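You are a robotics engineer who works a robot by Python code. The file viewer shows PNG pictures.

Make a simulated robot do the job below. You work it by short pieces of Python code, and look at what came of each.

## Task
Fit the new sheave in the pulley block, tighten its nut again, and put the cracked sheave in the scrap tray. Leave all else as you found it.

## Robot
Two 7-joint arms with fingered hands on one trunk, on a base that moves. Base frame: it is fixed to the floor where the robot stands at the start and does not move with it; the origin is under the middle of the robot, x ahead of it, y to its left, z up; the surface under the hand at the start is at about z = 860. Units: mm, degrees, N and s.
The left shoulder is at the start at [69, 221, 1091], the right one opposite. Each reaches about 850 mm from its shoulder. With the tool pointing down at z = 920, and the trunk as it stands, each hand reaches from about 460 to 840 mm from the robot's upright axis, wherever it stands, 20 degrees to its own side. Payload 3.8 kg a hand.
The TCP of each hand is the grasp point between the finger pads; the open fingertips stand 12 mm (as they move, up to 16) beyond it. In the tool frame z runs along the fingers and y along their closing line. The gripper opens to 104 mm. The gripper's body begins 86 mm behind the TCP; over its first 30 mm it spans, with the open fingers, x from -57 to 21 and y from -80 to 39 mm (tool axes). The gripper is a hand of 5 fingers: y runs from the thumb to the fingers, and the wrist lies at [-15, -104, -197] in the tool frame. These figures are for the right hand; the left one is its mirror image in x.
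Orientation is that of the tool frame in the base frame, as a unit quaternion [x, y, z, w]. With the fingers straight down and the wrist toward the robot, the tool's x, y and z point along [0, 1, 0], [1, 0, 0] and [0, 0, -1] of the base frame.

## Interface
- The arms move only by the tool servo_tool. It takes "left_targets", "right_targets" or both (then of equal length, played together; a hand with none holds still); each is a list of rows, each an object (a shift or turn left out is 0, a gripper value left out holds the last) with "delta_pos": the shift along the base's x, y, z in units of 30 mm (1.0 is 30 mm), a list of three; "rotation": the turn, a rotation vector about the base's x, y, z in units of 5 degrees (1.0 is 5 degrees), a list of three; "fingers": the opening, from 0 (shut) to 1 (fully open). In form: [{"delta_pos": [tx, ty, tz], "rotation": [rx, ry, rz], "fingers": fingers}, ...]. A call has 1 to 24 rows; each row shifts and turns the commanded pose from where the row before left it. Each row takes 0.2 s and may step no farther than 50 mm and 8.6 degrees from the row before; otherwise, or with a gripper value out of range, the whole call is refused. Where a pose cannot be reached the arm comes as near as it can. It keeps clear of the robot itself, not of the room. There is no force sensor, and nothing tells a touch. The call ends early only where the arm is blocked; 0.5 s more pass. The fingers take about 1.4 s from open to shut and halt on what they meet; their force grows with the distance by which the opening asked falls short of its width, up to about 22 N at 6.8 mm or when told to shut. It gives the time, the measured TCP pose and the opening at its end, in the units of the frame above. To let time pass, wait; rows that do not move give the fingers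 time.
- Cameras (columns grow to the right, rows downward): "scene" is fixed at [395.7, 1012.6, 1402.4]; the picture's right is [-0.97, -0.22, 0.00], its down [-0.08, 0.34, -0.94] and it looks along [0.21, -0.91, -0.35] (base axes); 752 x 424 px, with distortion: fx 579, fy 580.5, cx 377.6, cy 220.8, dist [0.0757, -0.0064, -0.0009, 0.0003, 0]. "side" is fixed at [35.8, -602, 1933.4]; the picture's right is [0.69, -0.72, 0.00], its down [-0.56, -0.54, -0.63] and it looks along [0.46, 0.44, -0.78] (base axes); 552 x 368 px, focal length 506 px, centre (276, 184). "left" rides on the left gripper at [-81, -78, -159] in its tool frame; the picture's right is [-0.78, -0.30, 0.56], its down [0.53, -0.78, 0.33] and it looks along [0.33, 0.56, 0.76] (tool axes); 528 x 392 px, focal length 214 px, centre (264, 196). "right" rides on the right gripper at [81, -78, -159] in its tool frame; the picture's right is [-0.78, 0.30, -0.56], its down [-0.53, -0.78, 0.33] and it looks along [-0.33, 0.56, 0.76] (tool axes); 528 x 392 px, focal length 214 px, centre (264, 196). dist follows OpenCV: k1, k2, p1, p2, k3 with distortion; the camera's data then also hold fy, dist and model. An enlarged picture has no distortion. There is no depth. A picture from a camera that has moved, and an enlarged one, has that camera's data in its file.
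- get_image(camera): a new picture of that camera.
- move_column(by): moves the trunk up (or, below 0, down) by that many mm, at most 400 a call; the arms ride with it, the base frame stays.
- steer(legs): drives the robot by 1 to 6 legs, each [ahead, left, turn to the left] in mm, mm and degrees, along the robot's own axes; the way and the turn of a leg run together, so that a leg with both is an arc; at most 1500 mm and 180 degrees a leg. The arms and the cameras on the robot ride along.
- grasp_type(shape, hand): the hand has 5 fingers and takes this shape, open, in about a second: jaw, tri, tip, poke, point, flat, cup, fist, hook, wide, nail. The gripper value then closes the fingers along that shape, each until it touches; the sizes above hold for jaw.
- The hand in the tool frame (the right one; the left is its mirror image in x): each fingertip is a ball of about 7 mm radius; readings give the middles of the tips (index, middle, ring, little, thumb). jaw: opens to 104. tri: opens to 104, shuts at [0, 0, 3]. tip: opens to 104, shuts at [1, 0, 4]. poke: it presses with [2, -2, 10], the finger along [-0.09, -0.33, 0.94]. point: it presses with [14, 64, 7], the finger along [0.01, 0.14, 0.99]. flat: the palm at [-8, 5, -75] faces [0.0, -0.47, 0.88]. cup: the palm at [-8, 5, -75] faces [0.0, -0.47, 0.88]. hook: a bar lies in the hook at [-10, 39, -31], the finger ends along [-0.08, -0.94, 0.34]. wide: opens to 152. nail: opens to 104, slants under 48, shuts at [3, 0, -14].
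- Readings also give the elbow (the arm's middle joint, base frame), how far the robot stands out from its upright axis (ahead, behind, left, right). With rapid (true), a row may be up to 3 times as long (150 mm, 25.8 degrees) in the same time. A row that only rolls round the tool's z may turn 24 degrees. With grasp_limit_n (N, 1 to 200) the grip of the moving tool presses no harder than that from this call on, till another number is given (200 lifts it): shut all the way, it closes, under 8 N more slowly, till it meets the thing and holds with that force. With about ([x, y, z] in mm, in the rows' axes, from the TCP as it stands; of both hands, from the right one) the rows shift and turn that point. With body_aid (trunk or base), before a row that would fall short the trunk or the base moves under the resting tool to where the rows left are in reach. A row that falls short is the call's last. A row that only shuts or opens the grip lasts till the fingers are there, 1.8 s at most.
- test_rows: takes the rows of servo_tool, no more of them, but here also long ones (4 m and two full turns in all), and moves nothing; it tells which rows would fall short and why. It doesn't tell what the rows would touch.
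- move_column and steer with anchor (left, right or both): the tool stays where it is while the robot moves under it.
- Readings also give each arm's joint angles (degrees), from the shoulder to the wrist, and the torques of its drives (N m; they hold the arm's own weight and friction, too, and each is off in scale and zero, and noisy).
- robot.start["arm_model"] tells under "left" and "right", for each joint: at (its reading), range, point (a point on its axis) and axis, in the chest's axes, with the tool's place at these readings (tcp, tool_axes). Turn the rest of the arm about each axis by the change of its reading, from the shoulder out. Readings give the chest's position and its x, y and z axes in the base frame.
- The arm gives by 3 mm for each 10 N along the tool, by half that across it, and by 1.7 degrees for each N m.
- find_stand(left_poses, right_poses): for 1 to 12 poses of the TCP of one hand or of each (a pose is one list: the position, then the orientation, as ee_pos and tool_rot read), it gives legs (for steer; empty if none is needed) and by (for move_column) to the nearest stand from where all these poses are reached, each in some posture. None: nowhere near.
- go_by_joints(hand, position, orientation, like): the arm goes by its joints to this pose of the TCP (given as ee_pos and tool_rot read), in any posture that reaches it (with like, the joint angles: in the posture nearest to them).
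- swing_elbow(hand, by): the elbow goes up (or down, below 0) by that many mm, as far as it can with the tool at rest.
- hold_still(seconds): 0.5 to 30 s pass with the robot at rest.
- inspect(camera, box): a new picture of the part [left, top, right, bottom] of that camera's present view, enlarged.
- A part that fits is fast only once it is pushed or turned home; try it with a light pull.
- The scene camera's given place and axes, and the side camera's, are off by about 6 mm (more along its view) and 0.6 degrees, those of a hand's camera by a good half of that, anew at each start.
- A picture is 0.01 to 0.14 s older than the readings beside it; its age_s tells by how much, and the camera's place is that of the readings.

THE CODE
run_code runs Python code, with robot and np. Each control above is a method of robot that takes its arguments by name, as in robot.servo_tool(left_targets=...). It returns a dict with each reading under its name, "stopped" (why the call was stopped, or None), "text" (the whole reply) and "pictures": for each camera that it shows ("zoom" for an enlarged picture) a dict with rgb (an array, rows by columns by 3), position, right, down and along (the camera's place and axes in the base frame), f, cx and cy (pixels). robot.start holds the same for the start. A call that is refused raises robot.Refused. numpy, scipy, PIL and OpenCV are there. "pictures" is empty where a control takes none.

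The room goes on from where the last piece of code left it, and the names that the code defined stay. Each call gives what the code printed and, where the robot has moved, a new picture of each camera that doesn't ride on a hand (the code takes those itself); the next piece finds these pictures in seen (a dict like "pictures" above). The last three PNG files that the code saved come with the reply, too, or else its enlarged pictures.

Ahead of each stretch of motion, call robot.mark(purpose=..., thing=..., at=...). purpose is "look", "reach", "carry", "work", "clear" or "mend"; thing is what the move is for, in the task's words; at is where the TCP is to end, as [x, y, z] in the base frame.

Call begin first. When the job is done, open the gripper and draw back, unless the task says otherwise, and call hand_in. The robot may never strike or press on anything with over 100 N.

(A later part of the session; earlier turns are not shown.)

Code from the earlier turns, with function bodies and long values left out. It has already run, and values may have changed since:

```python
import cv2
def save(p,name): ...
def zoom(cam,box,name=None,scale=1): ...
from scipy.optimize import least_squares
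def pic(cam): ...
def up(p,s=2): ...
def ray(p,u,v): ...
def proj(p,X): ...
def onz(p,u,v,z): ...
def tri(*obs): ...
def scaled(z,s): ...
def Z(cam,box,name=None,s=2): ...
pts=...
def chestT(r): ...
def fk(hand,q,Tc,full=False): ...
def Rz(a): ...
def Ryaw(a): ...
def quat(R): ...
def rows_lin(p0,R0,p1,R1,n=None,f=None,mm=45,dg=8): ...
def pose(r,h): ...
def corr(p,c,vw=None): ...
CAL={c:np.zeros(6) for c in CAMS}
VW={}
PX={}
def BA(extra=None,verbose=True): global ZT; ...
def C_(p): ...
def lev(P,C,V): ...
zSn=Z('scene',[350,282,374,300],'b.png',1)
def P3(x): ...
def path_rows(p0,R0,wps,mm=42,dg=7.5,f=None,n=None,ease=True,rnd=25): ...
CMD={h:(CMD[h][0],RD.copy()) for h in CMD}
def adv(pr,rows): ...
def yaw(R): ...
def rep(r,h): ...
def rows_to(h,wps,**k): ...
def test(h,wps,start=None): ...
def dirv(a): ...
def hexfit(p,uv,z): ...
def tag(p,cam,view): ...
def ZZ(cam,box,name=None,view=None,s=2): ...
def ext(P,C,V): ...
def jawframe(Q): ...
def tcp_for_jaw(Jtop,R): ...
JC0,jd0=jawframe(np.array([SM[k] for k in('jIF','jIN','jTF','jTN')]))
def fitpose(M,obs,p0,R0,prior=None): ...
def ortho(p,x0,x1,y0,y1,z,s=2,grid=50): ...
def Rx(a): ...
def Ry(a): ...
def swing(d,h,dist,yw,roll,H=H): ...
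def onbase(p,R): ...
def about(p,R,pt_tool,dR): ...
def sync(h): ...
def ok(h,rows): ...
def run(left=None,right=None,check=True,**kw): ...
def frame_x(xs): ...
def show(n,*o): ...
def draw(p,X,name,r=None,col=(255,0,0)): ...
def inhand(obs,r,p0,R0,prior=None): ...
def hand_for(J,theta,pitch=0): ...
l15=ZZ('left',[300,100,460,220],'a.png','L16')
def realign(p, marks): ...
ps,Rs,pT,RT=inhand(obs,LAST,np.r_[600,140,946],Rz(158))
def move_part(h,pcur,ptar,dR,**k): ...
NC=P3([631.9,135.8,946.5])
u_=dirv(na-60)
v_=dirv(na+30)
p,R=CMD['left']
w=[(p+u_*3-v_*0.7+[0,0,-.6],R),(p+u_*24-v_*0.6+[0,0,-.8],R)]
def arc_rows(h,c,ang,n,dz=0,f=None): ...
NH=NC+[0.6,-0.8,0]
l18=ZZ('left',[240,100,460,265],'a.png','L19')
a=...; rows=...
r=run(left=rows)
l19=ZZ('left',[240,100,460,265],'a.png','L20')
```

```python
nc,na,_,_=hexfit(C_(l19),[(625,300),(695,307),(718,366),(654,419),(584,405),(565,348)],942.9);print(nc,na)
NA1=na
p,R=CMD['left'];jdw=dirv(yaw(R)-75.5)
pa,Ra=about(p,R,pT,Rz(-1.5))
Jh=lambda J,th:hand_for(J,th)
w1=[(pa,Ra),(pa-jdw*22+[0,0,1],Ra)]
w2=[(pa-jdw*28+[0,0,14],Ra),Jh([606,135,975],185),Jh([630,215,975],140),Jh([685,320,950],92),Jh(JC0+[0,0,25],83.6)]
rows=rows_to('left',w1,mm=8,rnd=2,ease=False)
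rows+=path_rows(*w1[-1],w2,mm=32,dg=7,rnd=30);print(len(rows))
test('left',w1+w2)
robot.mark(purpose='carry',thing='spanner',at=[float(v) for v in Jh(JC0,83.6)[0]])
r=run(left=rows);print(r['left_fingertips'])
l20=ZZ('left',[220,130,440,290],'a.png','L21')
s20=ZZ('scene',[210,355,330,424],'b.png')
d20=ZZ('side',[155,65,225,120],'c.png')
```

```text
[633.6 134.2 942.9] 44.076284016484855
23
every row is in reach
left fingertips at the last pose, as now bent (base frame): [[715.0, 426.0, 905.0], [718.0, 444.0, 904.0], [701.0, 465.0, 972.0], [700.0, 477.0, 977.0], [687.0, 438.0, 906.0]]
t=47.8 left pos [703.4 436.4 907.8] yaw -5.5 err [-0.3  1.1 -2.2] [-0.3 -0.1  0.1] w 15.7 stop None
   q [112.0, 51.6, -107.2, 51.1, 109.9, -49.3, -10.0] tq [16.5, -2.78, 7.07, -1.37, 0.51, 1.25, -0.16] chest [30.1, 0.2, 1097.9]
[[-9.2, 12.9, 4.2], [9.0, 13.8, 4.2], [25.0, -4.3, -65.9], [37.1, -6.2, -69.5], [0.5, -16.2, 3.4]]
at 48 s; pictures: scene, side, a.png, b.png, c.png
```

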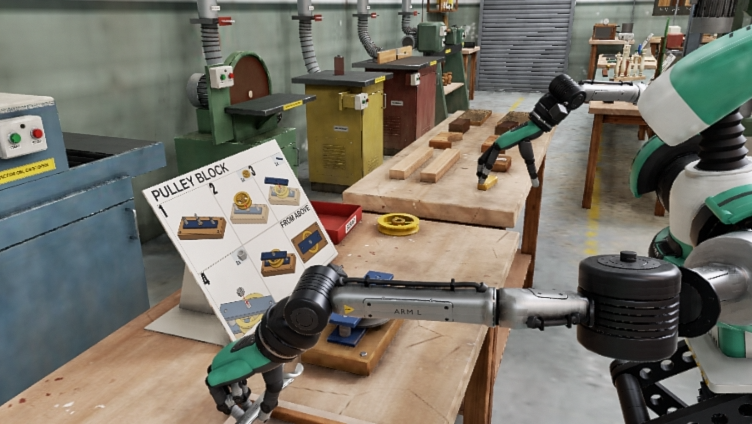

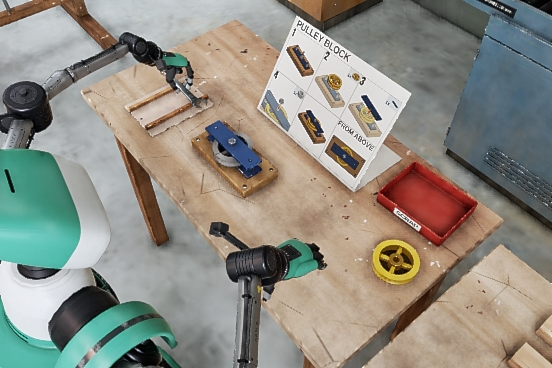

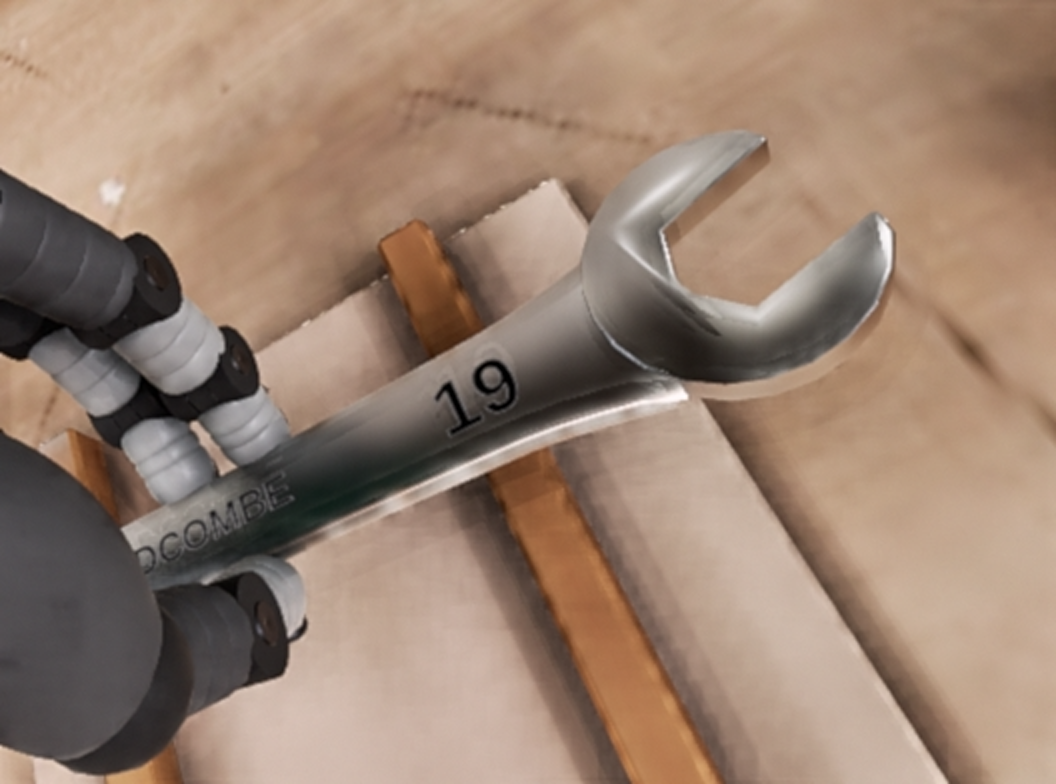

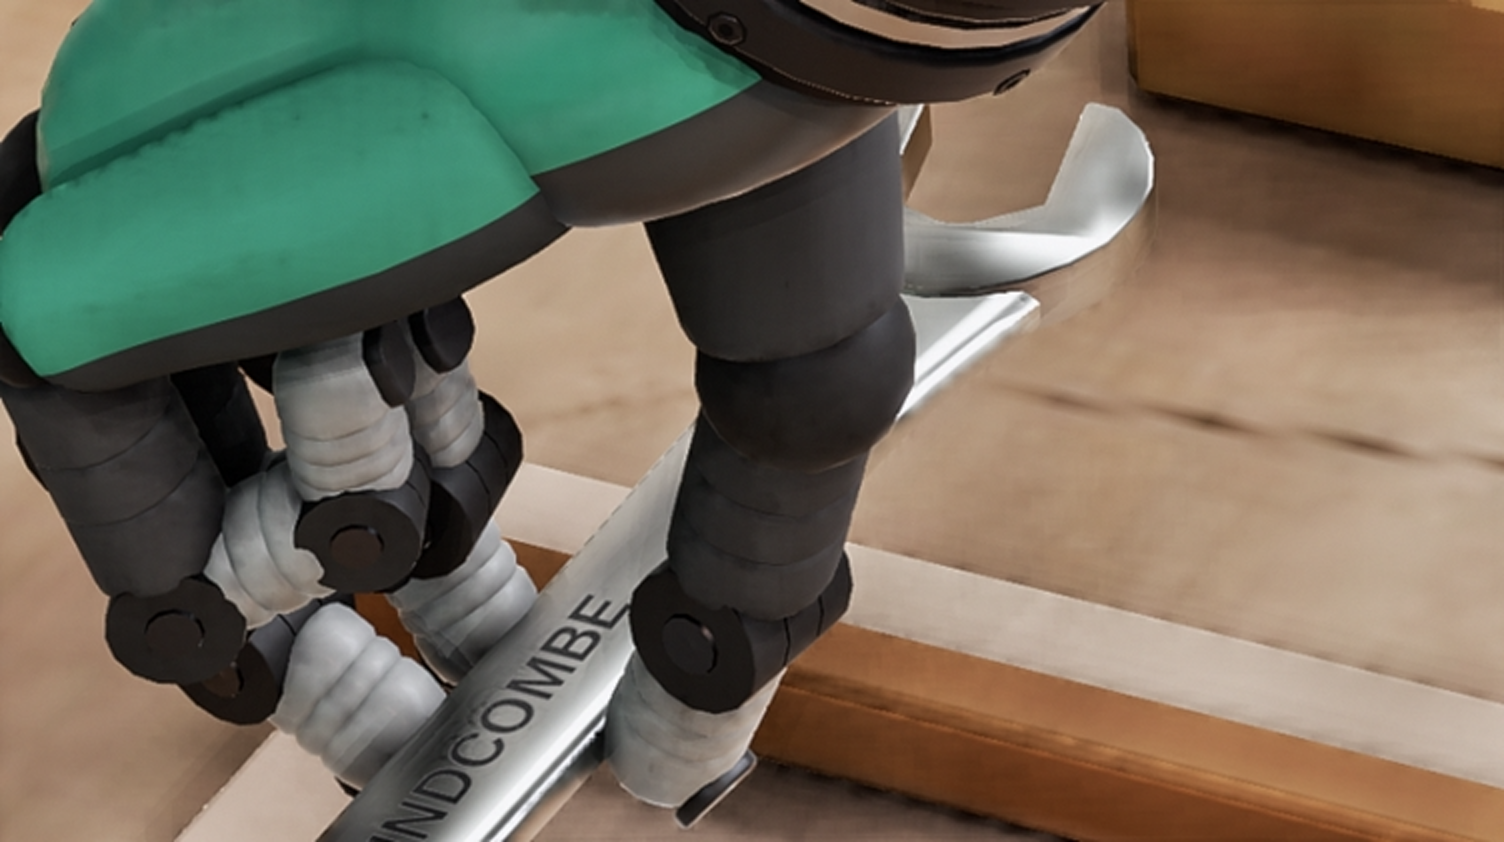

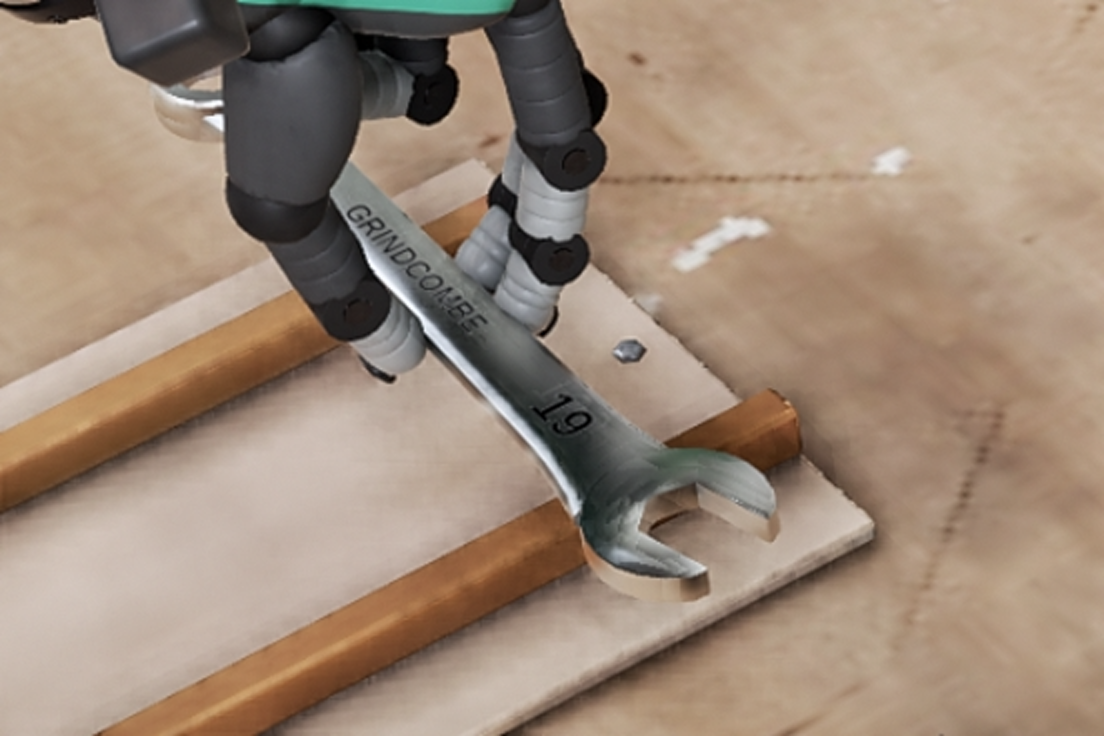

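```python
E=np.array([[-0.3,1.1,-2.2],[-0.5,-0.2,-2.5],[-0.4,0.9,-2.2],[0.1,-0.3,-1.9],[0.2,1.3,-1.3],[-0.1,2.6,-0.8],[-1.4,1.5,-2.7],[-0.3,-0.2,-2.9]]).mean(0)
CMD['left']=(CMD['left'][0]+E,CMD['left'][1]);print(E)
p,R=CMD['left']
r=run(left=rows_to('left',[(p+[1,0,-22.4],R)],n=4)+[{'fingers':.36}])
SPG=pose(r,'left');print(r['left_fingertips'])
l21=ZZ('left',[220,130,440,290],'a.png','L22')
robot.mark(purpose='clear',thing='spanner',at=[700,420,960])
p,R=CMD['left']
r=run(left=rows_to('left',[(p+[0,0,45],R),([675,330,985],Ryaw(-25))],mm=40,rnd=30))
r=robot.grasp_type(shape='tip',hand='left');LAST=r;print(r['left_fingertips'],r['left_width'])
d21=ZZ('side',[155,65,225,120],'c.png')
for y0,y1 in[(-106,134),(-106,74)]:
    test('left',[([632,136,975],Ryaw(y0)),([632,136,944],Ryaw(y0))]+[([632,136,944],Ryaw(a)) for a in range(y0+12,y1+1,12)])
```

```text
[-0.3  0.8 -2.1]
t=50.3 left pos [704.  436.  886.4] yaw -5.5 err [-0.3 -0.2  0.9] [-0.3 -0.1  0.1] w 37.8 stop None
   q [111.6, 51.3, -110.5, 51.1, 112.8, -46.2, -10.9] tq [15.89, -2.92, 6.14, -1.38, 0.48, 1.06, -0.14] chest [31.8, 0.9, 1096.4]
[[-7.5, 25.7, 4.0], [8.9, 25.7, 3.5], [24.9, -8.0, -55.6], [36.3, -8.3, -61.8], [-0.4, -27.0, 2.9]]
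t=51.9 left pos [675.2 329.5 984.7] yaw -24.9 err [ 0.2 -0.5 -0.3] [-0.2 -0.1  0.1] w 37.8 stop None
   q [123.6, 52.2, -107.7, 66.8, 110.4, -58.3, -13.7] tq [15.07, -3.95, 7.57, -1.82, 0.61, 1.11, -0.24] chest [32.1, 0.7, 1093.4]
[[-0.1, 57.4, 1.8], [8.9, -3.4, -45.3], [25.0, -7.1, -54.6], [36.9, -8.1, -60.7], [0.1, -58.8, 1.8]] 103.8
left hand would fall short: row 21, 22 (row 21: joint 3, 6 at its end (1 is at the shoulder); short by 1.0 mm and 6.0 degrees; no clear posture reaches the last pose from here; it does with the base 100.0 mm ahead and 0.0 to the left; it does with the tool turned by [-22.0, -21.0, 0.0] degrees about the base axes; with body_aid the robot looks for a place from which the rows are in reach)
left fingertips at the last pose, as now bent (base frame): [[592.0, 178.0, 943.0], [627.0, 127.0, 991.0], [619.0, 113.0, 1000.0], [611.0, 105.0, 1006.0], [673.0, 93.0, 943.0]]
every row is in reach
left fingertips at the last pose, as now bent (base frame): [[648.0, 192.0, 943.0], [622.0, 135.0, 991.0], [606.0, 136.0, 1000.0], [595.0, 138.0, 1006.0], [616.0, 79.0, 943.0]]
at 53 s; pictures: scene, side, a.png, c.png
```

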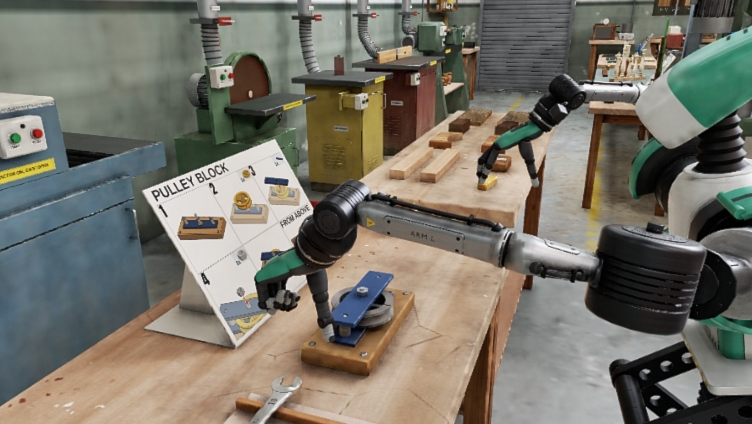

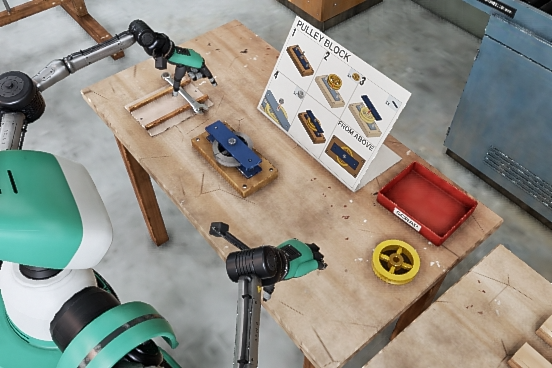

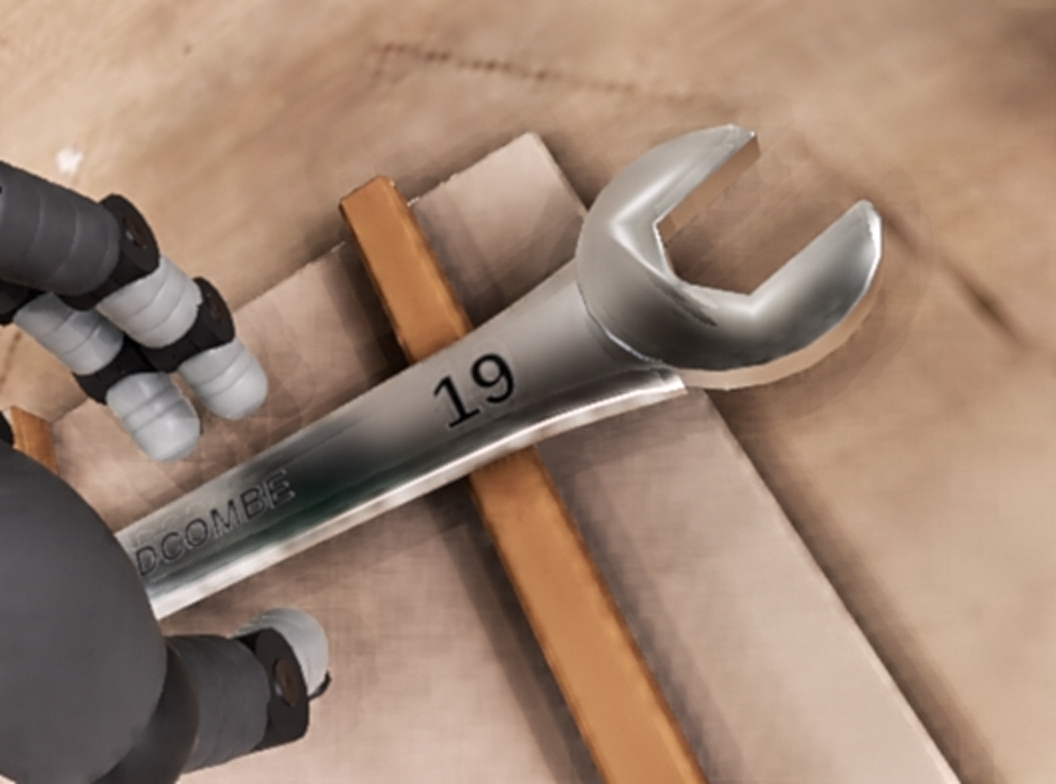

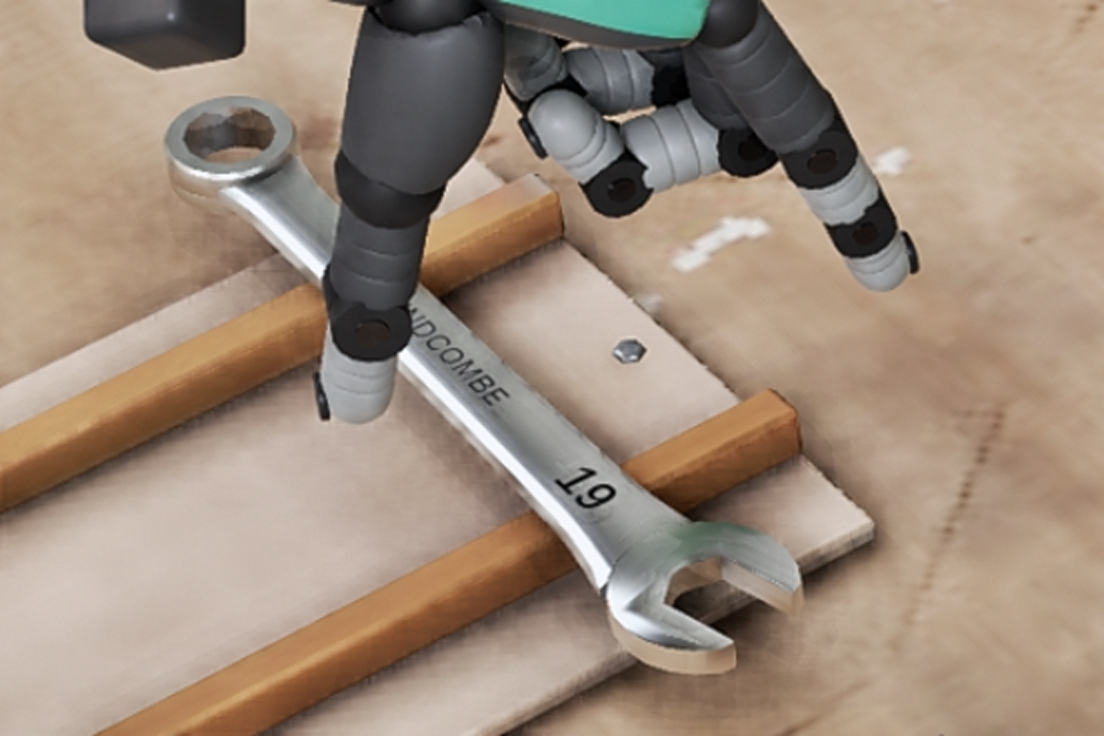

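```python
robot.mark(purpose='reach',thing='nut',at=[632,136,944.5])
YS=NA1-150;print(YS)
r=run(left=rows_to('left',[([640,170,990],Ryaw(-90)),([632,135.6,962],Ryaw(YS))],f=(.9,.34),mm=40,dg=8,rnd=40));print(r['left_fingertips'])
l22=ZZ('left',[220,150,340,270],'a.png','L23')
s22=ZZ('scene',[330,250,410,315],'b.png')
d22=ZZ('side',[200,115,260,160],'c.png')
```

```text
-105.92371598351514
t=55.8 left pos [632.8 135.4 963.4] yaw -105.9 err [ 0.8 -0.2  1.4] [-0.1  0.   0.1] w 35.9 stop None
   q [109.1, 19.5, -90.8, 35.0, 129.7, -95.3, -86.5] tq [18.55, -1.11, 4.68, -0.24, 1.03, 0.48, -0.16] chest [30.3, -0.1, 1097.4]
[[-1.6, 22.6, 4.2], [9.3, -3.9, -48.2], [25.1, -6.8, -55.8], [36.8, -7.6, -62.1], [-0.5, -24.8, 2.9]]
at 56 s; pictures: scene, side, a.png, b.png, c.png
```

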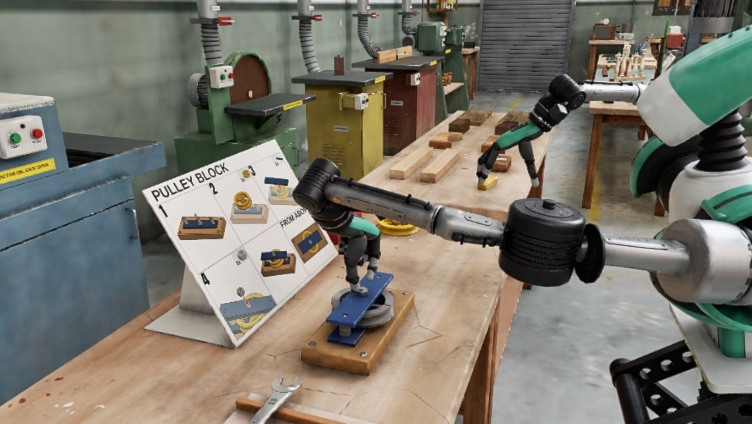

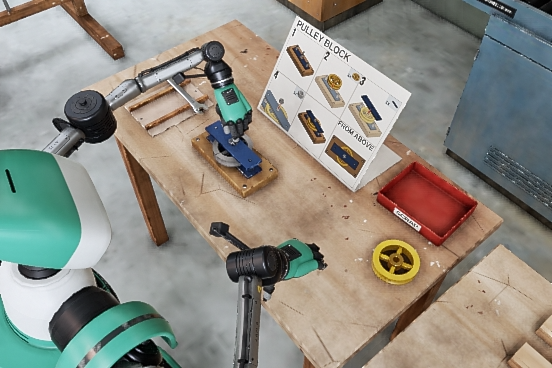

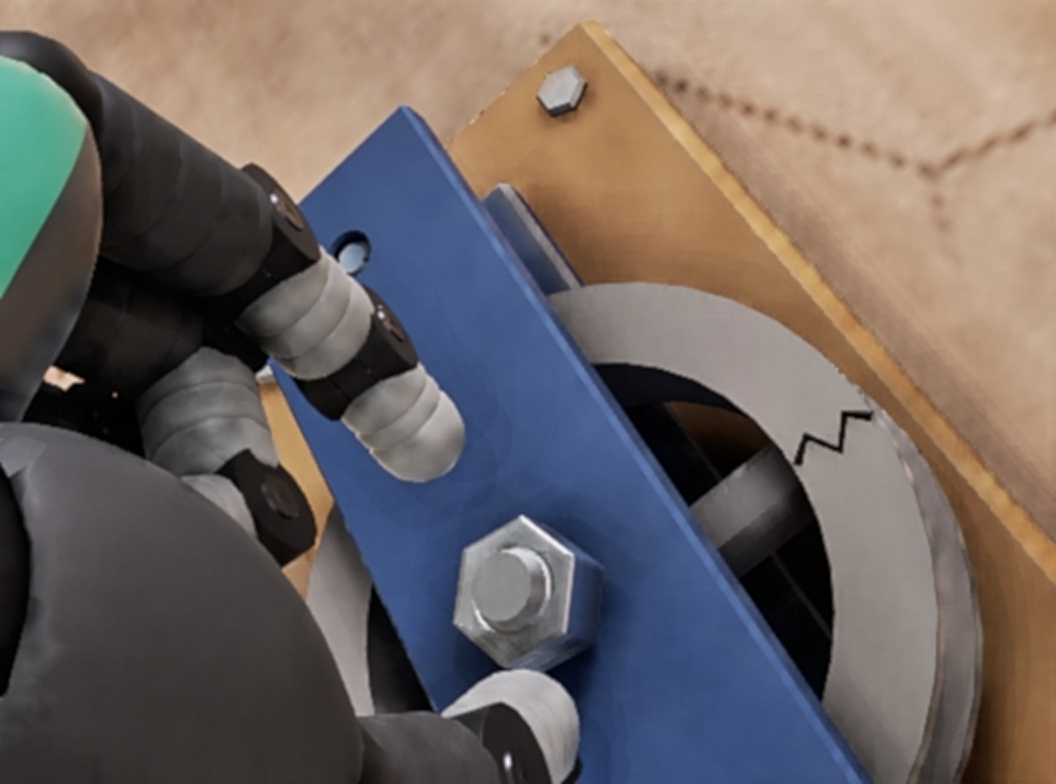

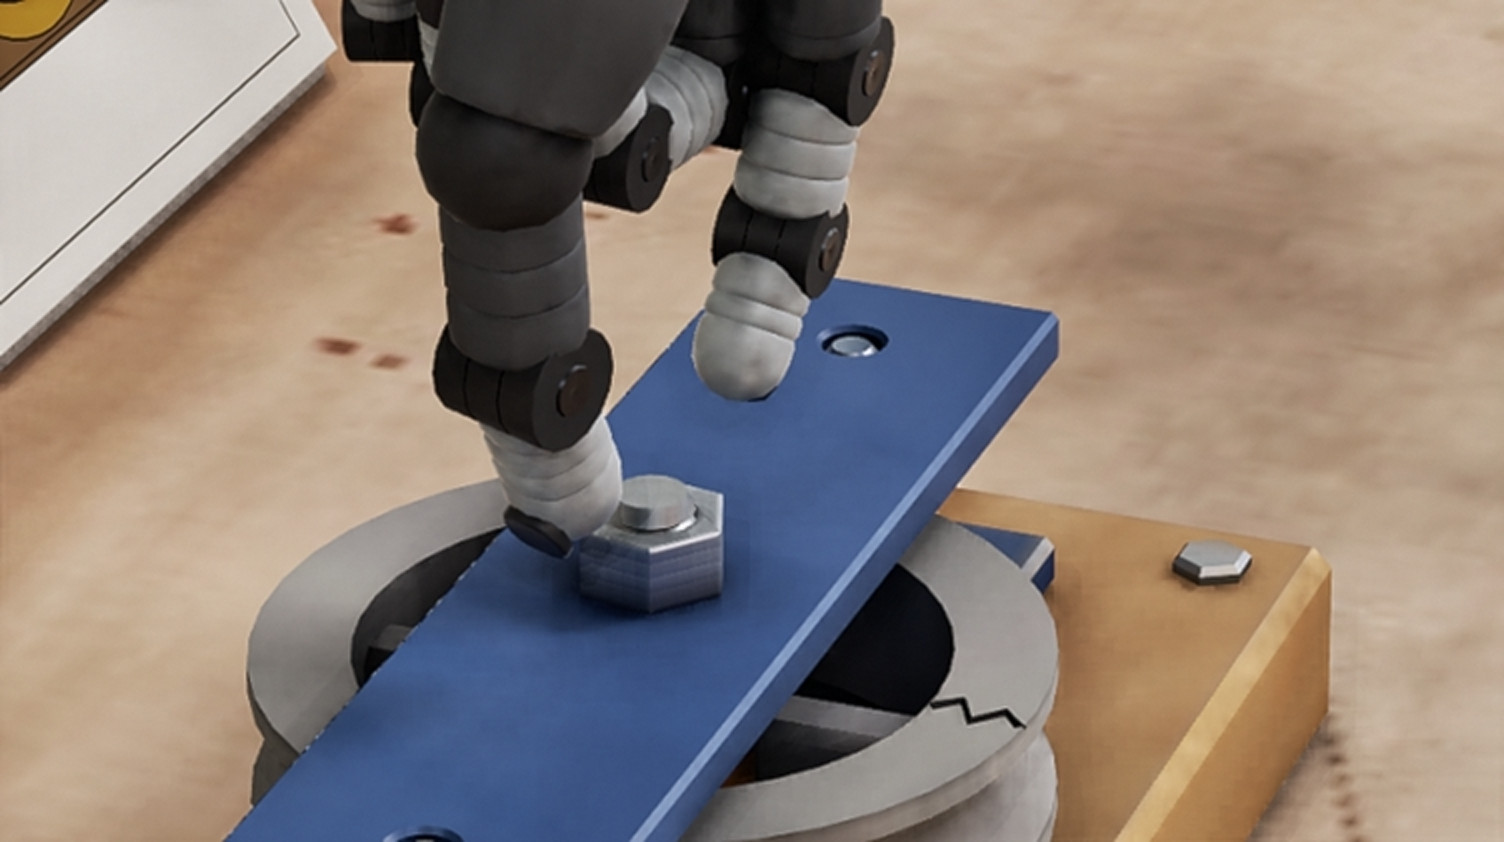

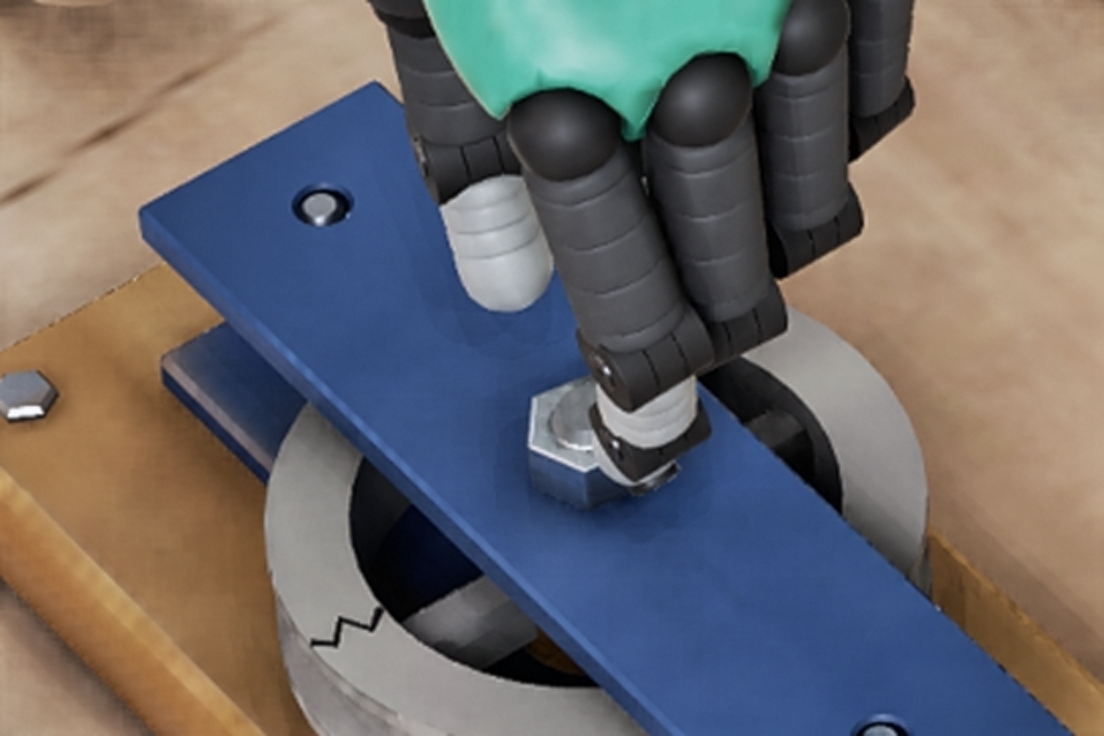

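```python
for k,uv in {'stud':(501,588),'bRn':(562,88),'crack':(872,415),'cRn':(405,106),'t_Y':(934,172)}.items():pts[k].append((l22,*uv))
for k,uv in {'stud':(727,303),'pinL':(274,97),'cLn':(81,159),'bLn':(33,346)}.items():pts[k].append((l15,*uv))
for k,uv in {'stud':(634,349),'bLn':(530,53),'crack':(358,380)}.items():pts[k].append((l19,*uv))
BA(ext,verbose=False);print({k:np.round(v,2).tolist() for k,v in VW.items()})
for k in('stud','pinL','pinR','cLf','cRf','cLn','cRn','hub'):print(k,PX[k])
c=corr(l22,CAL['left'])
print(onz(c,501,588,PX['stud'][2]),hexfit(c,[(522,515),(576,554),(567,632),(503,668),(453,624),(463,549)],PX['stud'][2]-3.5))
```

```text
{'scene': [-0.69, -2.49, -2.07, 0.07, -0.41, -0.04], 'side': [-0.93, -0.96, 5.77, -0.47, -0.06, 0.03], 'left': [-0.16, -0.71, 2.0, -0.21, -0.24, 0.04], 'right': [-1.36, -0.06, -4.44, -0.01, -0.24, 0.1]} table 859.6780291578192
stud [633.3 135.8 946.6] sd [0.2 0.2 0.7]
{'L0': [-0.65, 0.11, -0.17, 0.01, -0.1, -0.04], 'R0': [-0.02, -0.0, -0.03, -0.0, -0.01, 0.01], 'L1': [0.03, 0.05, 0.09, -0.04, 0.0, 0.04], 'L2': [-0.18, 0.31, 0.18, -0.02, -0.03, 0.04], 'L4': [0.63, -0.16, -0.33, -0.0, 0.12, -0.02], 'L16': [0.16, 0.38, 0.17, -0.06, 0.03, 0.02], 'L20': [-0.04, -0.38, -0.1, 0.07, -0.01, -0.02], 'L23': [0.02, -0.33, 0.14, 0.03, -0.02, -0.02]}
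stud [633.3 135.8 946.6]
pinL [642.7 213.3 933. ]
pinR [623.9  58.5 933. ]
cLf [669.3 229.  932.6]
cRf [645.4  36.3 932.8]
cLn [621.  235.1 932.8]
cRn [597.4  41.6 932.6]
hub [ 673.7 -382.3  883.4]
[633.9 136.2 946.6] (array([633.7, 135.9, 943.1]), np.float64(43.57257592645357), array([11.1, 11.3, 11.1, 11.2, 11.2, 11.2]), array([43.5, 43.4, 44.3, 43. , 43.7, 43.5]))
at 56 s; pictures: none, as the robot has not moved
```

```python
AX=P3([633.3,135.8,0])
def at(z): return AX+[0,0,z]
r=run(left=rows_to('left',[(at(944.2),Ryaw(YS))],n=3)+[{'fingers':0}],grasp_limit_n=12);print(r['left_fingertips'])
l23=ZZ('left',[230,180,320,270],'a.png','L24')
robot.mark(purpose='work',thing='nut',at=[633.3,135.8,945])
r=run(left=[{'rotation':[0,0,a/5]} for a in (9,15,15,15)]);print(r['left_fingertips'])
l24=ZZ('left',[230,180,320,270],'b.png','L25')
s24=ZZ('scene',[338,268,388,308],'c.png',s=1)
```

```text
t=57.5 left pos [632.6 134.6 946.6] yaw -105.9 err [-0.7 -1.2  2.4] [-0.2  0.   0.1] w 14.6 stop None
   q [107.4, 19.8, -90.4, 35.3, 129.1, -94.0, -87.2] tq [16.33, -1.25, 3.26, -0.61, 0.37, 0.28, -0.26] chest [29.7, -1.0, 1095.6]
[[1.0, 16.5, 5.0], [9.3, -3.6, -47.3], [25.1, -6.8, -55.8], [37.1, -7.5, -61.7], [0.5, -17.3, 2.4]]
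t=58.9 left pos [634.3 135.7 946.7] yaw -52.1 err [ 1.  -0.1  2.5] [-0.3 -0.1 -0.2] w 10.8 stop None
   q [118.3, 42.1, -105.8, 79.6, 115.5, -52.3, -21.0] tq [14.22, -1.57, 5.95, -1.1, 0.22, 0.37, -0.21] chest [28.5, -0.0, 1100.3]
[[0.4, 13.8, 4.9], [8.2, -3.2, -56.1], [24.2, -5.8, -63.9], [36.3, -7.3, -69.2], [0.6, -15.3, 2.5]]
at 59 s; pictures: scene, side, a.png, b.png, c.png
```

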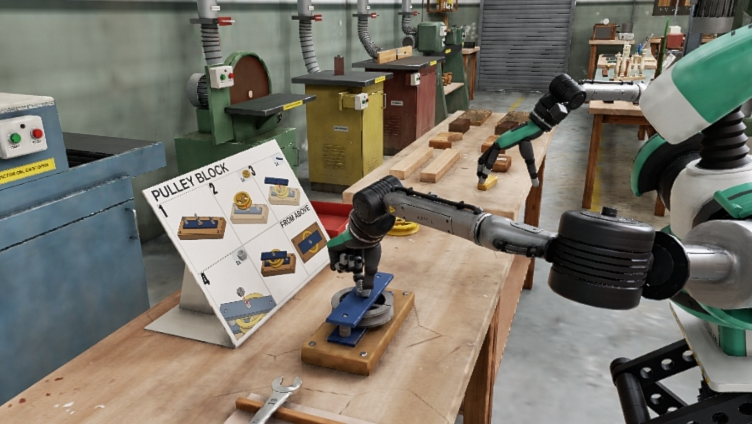

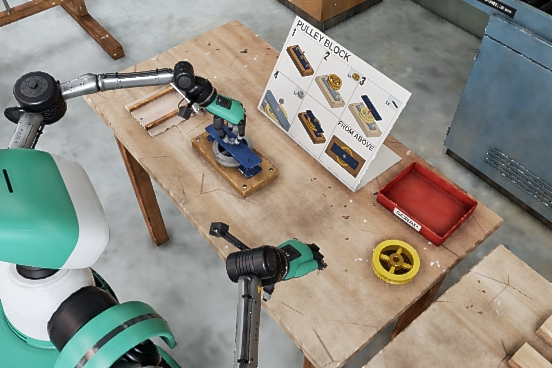

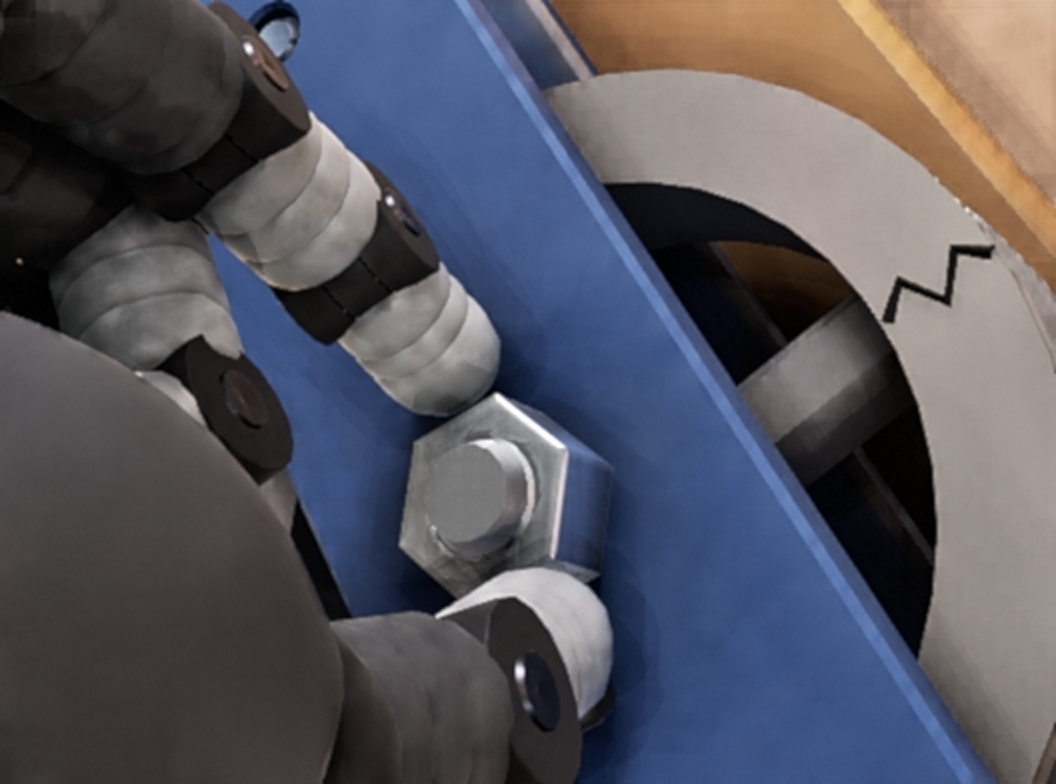

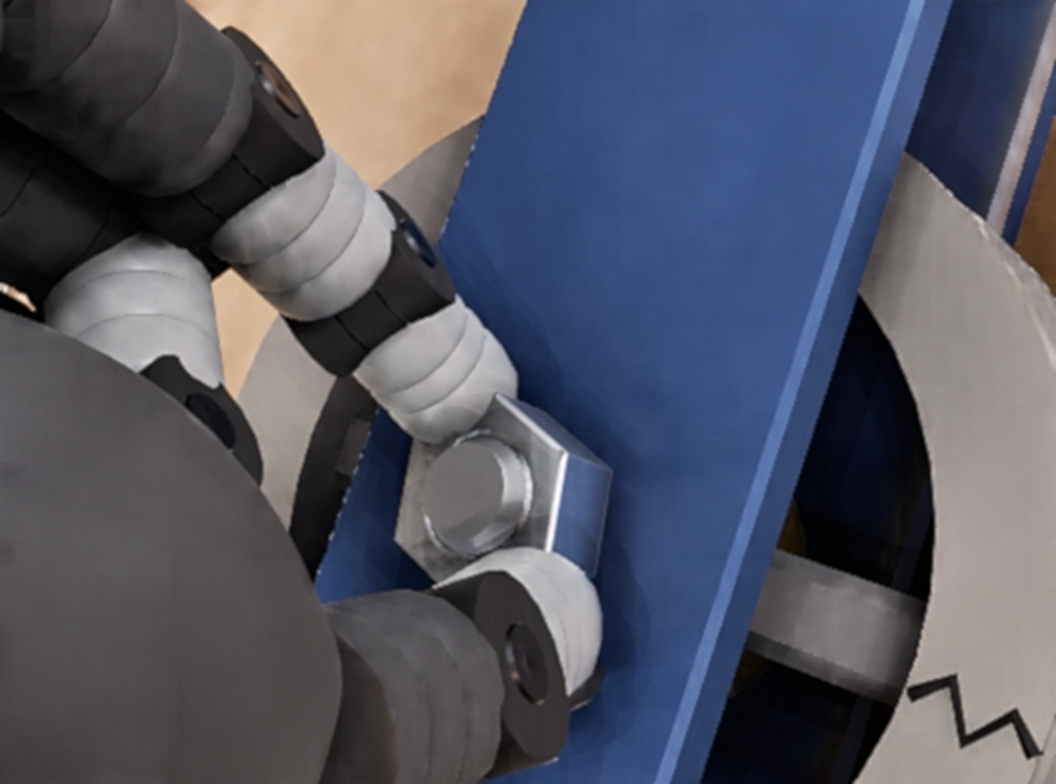

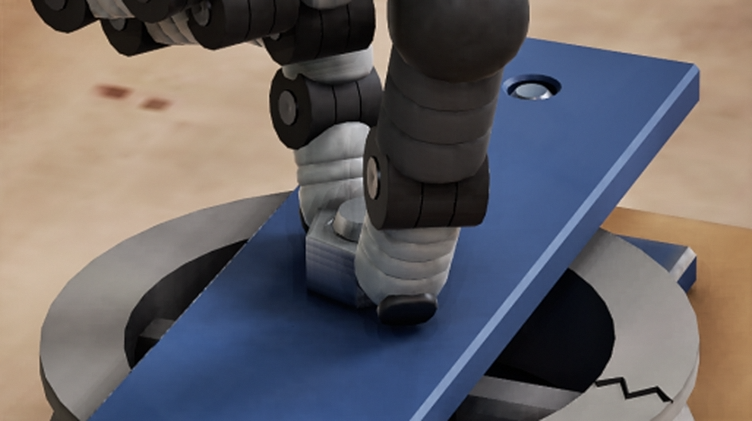

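```python
def roll_rows(ang,n,dz=0,f=None,d0=None):
    w=np.ones(n);w[0]=w[-1]=.6;w=w/w.sum();rows=[]
    for i,x in enumerate(w):
        r={'rotation':[0,0,float(ang*x/5)]}
        if dz:r['delta_pos']=[0,0,float(dz*x/30)]
        if f is not None:r['fingers']=f
        rows.append(r)
    return rows
r=run(left=roll_rows(126,8));print(r['left_fingertips'])
l25=ZZ('left',[230,180,320,270],'a.png','L26')
r=run(left=[{'fingers':.34}]+roll_rows(-180,9));print(r['left_fingertips'])
l26=ZZ('left',[230,180,320,270],'b.png','L27')
s26=ZZ('scene',[348,278,378,303],'c.png',s=1)
```

```text
t=61.0 left pos [633.9 136.7 947.4] yaw 74.0 err [0.6 0.9 3.2] [-0.3 -0.4 -0.1] w 11.2 stop None
   q [125.7, 11.1, -120.5, 65.9, 90.3, -96.9, 120.6] tq [14.54, -1.29, 4.16, -2.76, 0.27, 0.0, -0.32] chest [28.3, 0.4, 1100.0]
[[-0.2, 13.1, 4.0], [8.9, -1.6, -59.2], [25.0, -4.3, -65.8], [36.6, -4.7, -69.8], [0.6, -15.3, 2.5]]
t=64.8 left pos [633.8 134.7 946.7] yaw -106.0 err [ 0.5 -1.1  2.5] [-0.1  0.1 -0.1] w 33.9 stop None
   q [105.0, 19.2, -83.3, 34.5, 122.6, -95.8, -86.6] tq [17.31, -1.6, 3.4, 0.38, 0.58, 0.04, -0.17] chest [30.1, 0.3, 1097.1]
[[0.1, 25.3, 4.0], [7.4, -3.8, -47.4], [25.8, -6.2, -54.5], [36.2, -7.4, -61.7], [0.3, -25.9, 3.7]]
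at 65 s; pictures: scene, side, a.png, b.png, c.png
```

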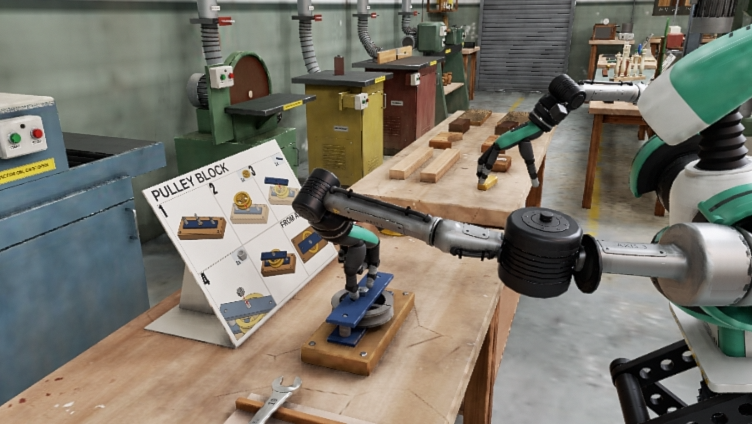

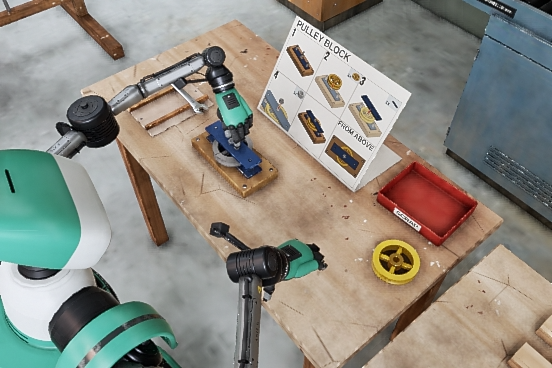

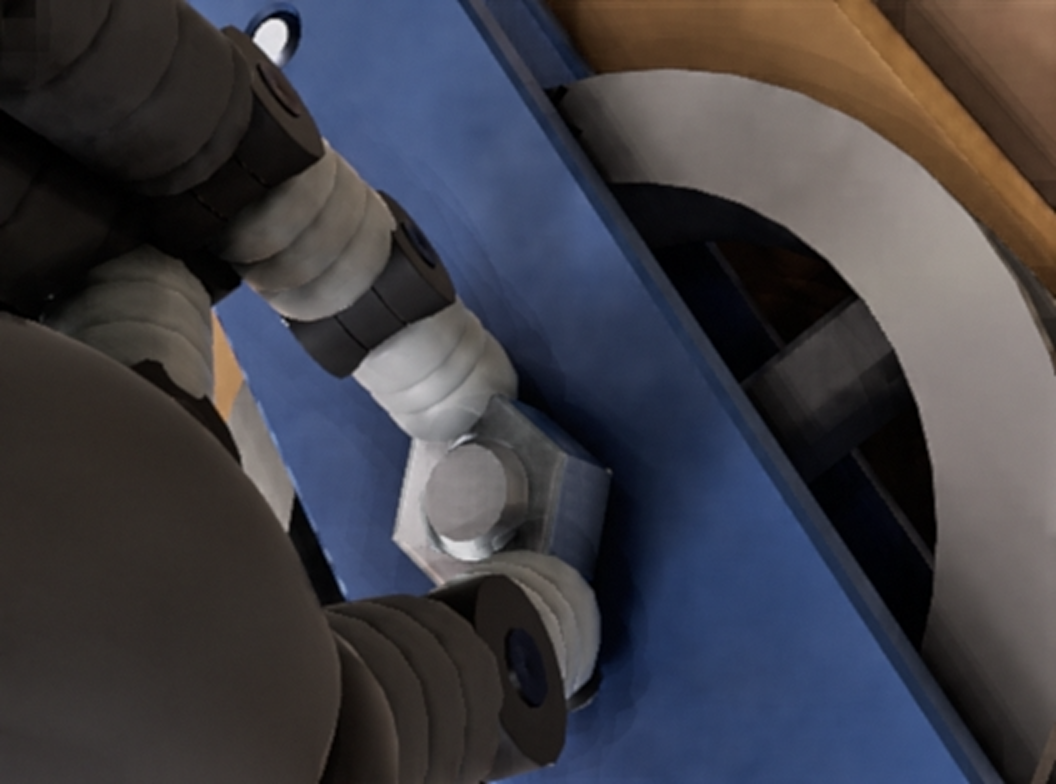

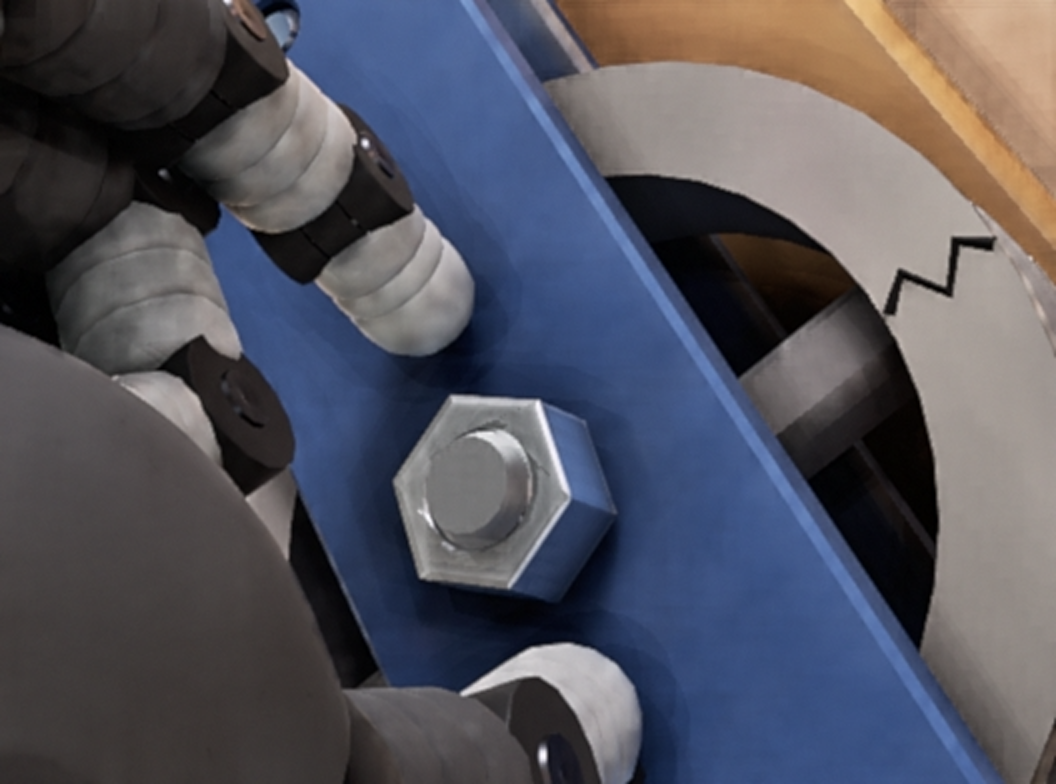

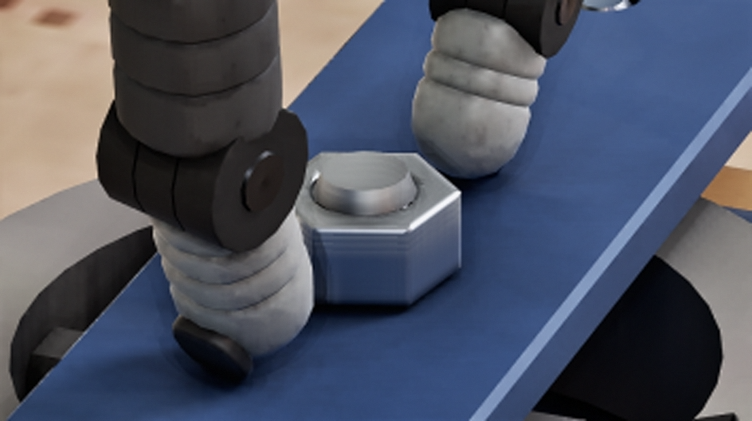

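```python
def hexmodel(z,a,r=10.9): return np.array([np.r_[PX['stud'][:2],z]+r*dirv(a+60*k) for k in range(6)])
def nutfit(obs,z0=944,a0=None):
    best=None
    for a in (range(0,60,10) if a0 is None else [a0]):
        def res(x):
            r=[]
            for p,uv in obs:
                q=proj(p,hexmodel(x[0],x[1],x[2]))
                for w in uv:
                    d=q-w;r+=list(d[np.linalg.norm(d,axis=1).argmin()])
            return r
        s=least_squares(res,[z0,a,10.9])
        if best is None or s.cost<best.cost:best=s
    return best.x[0].round(2),(best.x[1]%60).round(1),best.x[2].round(2),np.round(np.abs(best.fun).max(),1)
print('start',nutfit([(C_(zSn),[(291,175),(303,222),(393,236),(470,206),(455,161)])]))
print('after spanner',nutfit([(C_(s22),[(650,549),(722,534),(723,492)])]))
print('now',nutfit([(C_(s26),[(410,231),(461,193),(417,153),(323,153),(315,229)])]))
cl=realign(C_(l26),[(PX['stud'],466,487),(PX['crack'],994,244)])
print(nutfit([(cl,[(452,395),(541,398),(570,497),(511,587),(421,578),(394,484)])]))
```

```text
start (np.float64(942.84), np.float64(53.1), np.float64(11.06), np.float64(2.3))
after spanner (np.float64(943.23), np.float64(43.6), np.float64(11.1), np.float64(2.9))
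now (np.float64(943.86), np.float64(12.1), np.float64(10.95), np.float64(3.2))
cam shift [-0.3  1.   1.4] res [-0.  1. -0. -1.]
(np.float64(944.24), np.float64(12.1), np.float64(10.97), np.float64(5.5))
at 65 s; pictures: none, as the robot has not moved
```

```python
from scipy.ndimage import map_coordinates,gaussian_filter
from scipy.optimize import minimize
def nut_auto(p,z0,c0=None,name=None,zs=.8):
    c0=PX['stud'][:2] if c0 is None else c0
    im=p['rgb'].astype(float)
    gs=[(gaussian_filter(im[...,i],2,order=(0,1)),gaussian_filter(im[...,i],2,order=(1,0))) for i in range(3)]
    t=np.linspace(.1,.9,14)[:,None]
    def verts(x): return proj(p,np.array([np.r_[x[1],x[2],z0]+11.0*dirv(x[0]+60*k) for k in range(6)]))-.5
    def sc(x):
        V=verts(x);s=0
        for k in range(6):
            a,b=V[k],V[(k+1)%6];q=a+t*(b-a);n=np.array([b[1]-a[1],a[0]-b[0]]);n/=np.linalg.norm(n)
            g=np.sqrt(sum((map_coordinates(gx,q.T[::-1],order=1)*n[0]+map_coordinates(gy,q.T[::-1],order=1)*n[1])**2 for gx,gy in gs))
            s+=np.sqrt(g).mean()
        return -s
    c=sorted([(sc([a,c0[0]+dx,c0[1]+dy]),a,dx,dy) for a in range(0,60,4) for dx in(-1.4,-.7,0,.7,1.4) for dy in(-1.4,-.7,0,.7,1.4)])[:3]
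    b=min((minimize(sc,[a,c0[0]+dx,c0[1]+dy],method='Nelder-Mead',options={'initial_simplex':np.array([a,c0[0]+dx,c0[1]+dy])+np.vstack([np.zeros(3),np.diag([2,.3,.3])]),'xatol':.03,'fatol':1e-3}) for _,a,dx,dy in c),key=lambda s:s.fun)
    if name:
        o=p['rgb'].copy();cv2.polylines(o,[np.round(verts(b.x)).astype(np.int32)],True,(255,0,0),1);save(o,name)
    return round(b.x[0]%60,1),b.x[1:].round(1),round(-b.fun,1)
def look(z,name=None,s=1):
    return nut_auto(corr(ZZ('left',[245,200,305,260],None,'x',s=s),CAL['left']),z,name=name)
ZN=943.9
print(look(ZN,'a.png'))
r=run(left=roll_rows(28,2)+[{'fingers':0}],quiet=True)
r=run(left=roll_rows(180,10));print(r['left_fingertips']);ZN+=.875
print('held',look(ZN))
r=run(left=[{'fingers':.40}]);print('opened',look(ZN,'b.png'))
r=run(left=roll_rows(-180,10));print('back',look(ZN,'c.png'))
```

```text
(np.float64(11.9), array([633. , 135.3]), np.float64(35.3))
t=69.0 left pos [633.5 135.5 946.7] yaw 101.9 err [ 0.2 -0.3  2.5] [-0.  -0.7 -0.1] w 11.5 stop None
   q [115.6, 1.9, -110.0, 41.0, 87.0, -114.3, 133.1] tq [14.81, -0.78, 2.51, -2.2, 0.03, -0.02, -0.19] chest [31.0, 0.2, 1095.0]
[[-0.4, 12.9, 4.1], [7.9, -1.6, -59.4], [24.7, -5.4, -65.1], [37.4, -5.8, -69.7], [1.4, -14.7, 3.5]]
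held (np.float64(7.5), array([632.8, 136. ]), np.float64(25.3))
t=70.8 left pos [633.1 135.3 945.1] yaw 101.9 err [-0.2 -0.5  0.9] [ 0.  -0.5 -0.1] w 36.6 stop None
   q [115.5, 1.9, -110.1, 41.0, 87.1, -114.3, 133.1] tq [16.52, -0.42, 3.31, -2.04, 0.05, -0.02, -0.17] chest [31.2, 0.3, 1094.9]
opened (np.float64(7.7), array([633.7, 136.3]), np.float64(36.3))
t=73.3 left pos [631.3 136.1 946.2] yaw -78.2 err [-2.   0.3  2. ] [-0.1 -0.  -0.3] w 41.6 stop None
   q [107.6, 35.9, -89.5, 63.7, 121.4, -71.8, -53.6] tq [15.72, -2.05, 5.92, -0.3, 0.8, 0.61, -0.2] chest [30.9, 1.5, 1096.1]
back (np.float64(8.0), array([632. , 135.2]), np.float64(34.0))
at 73 s; pictures: scene, side, a.png, b.png, c.png
```

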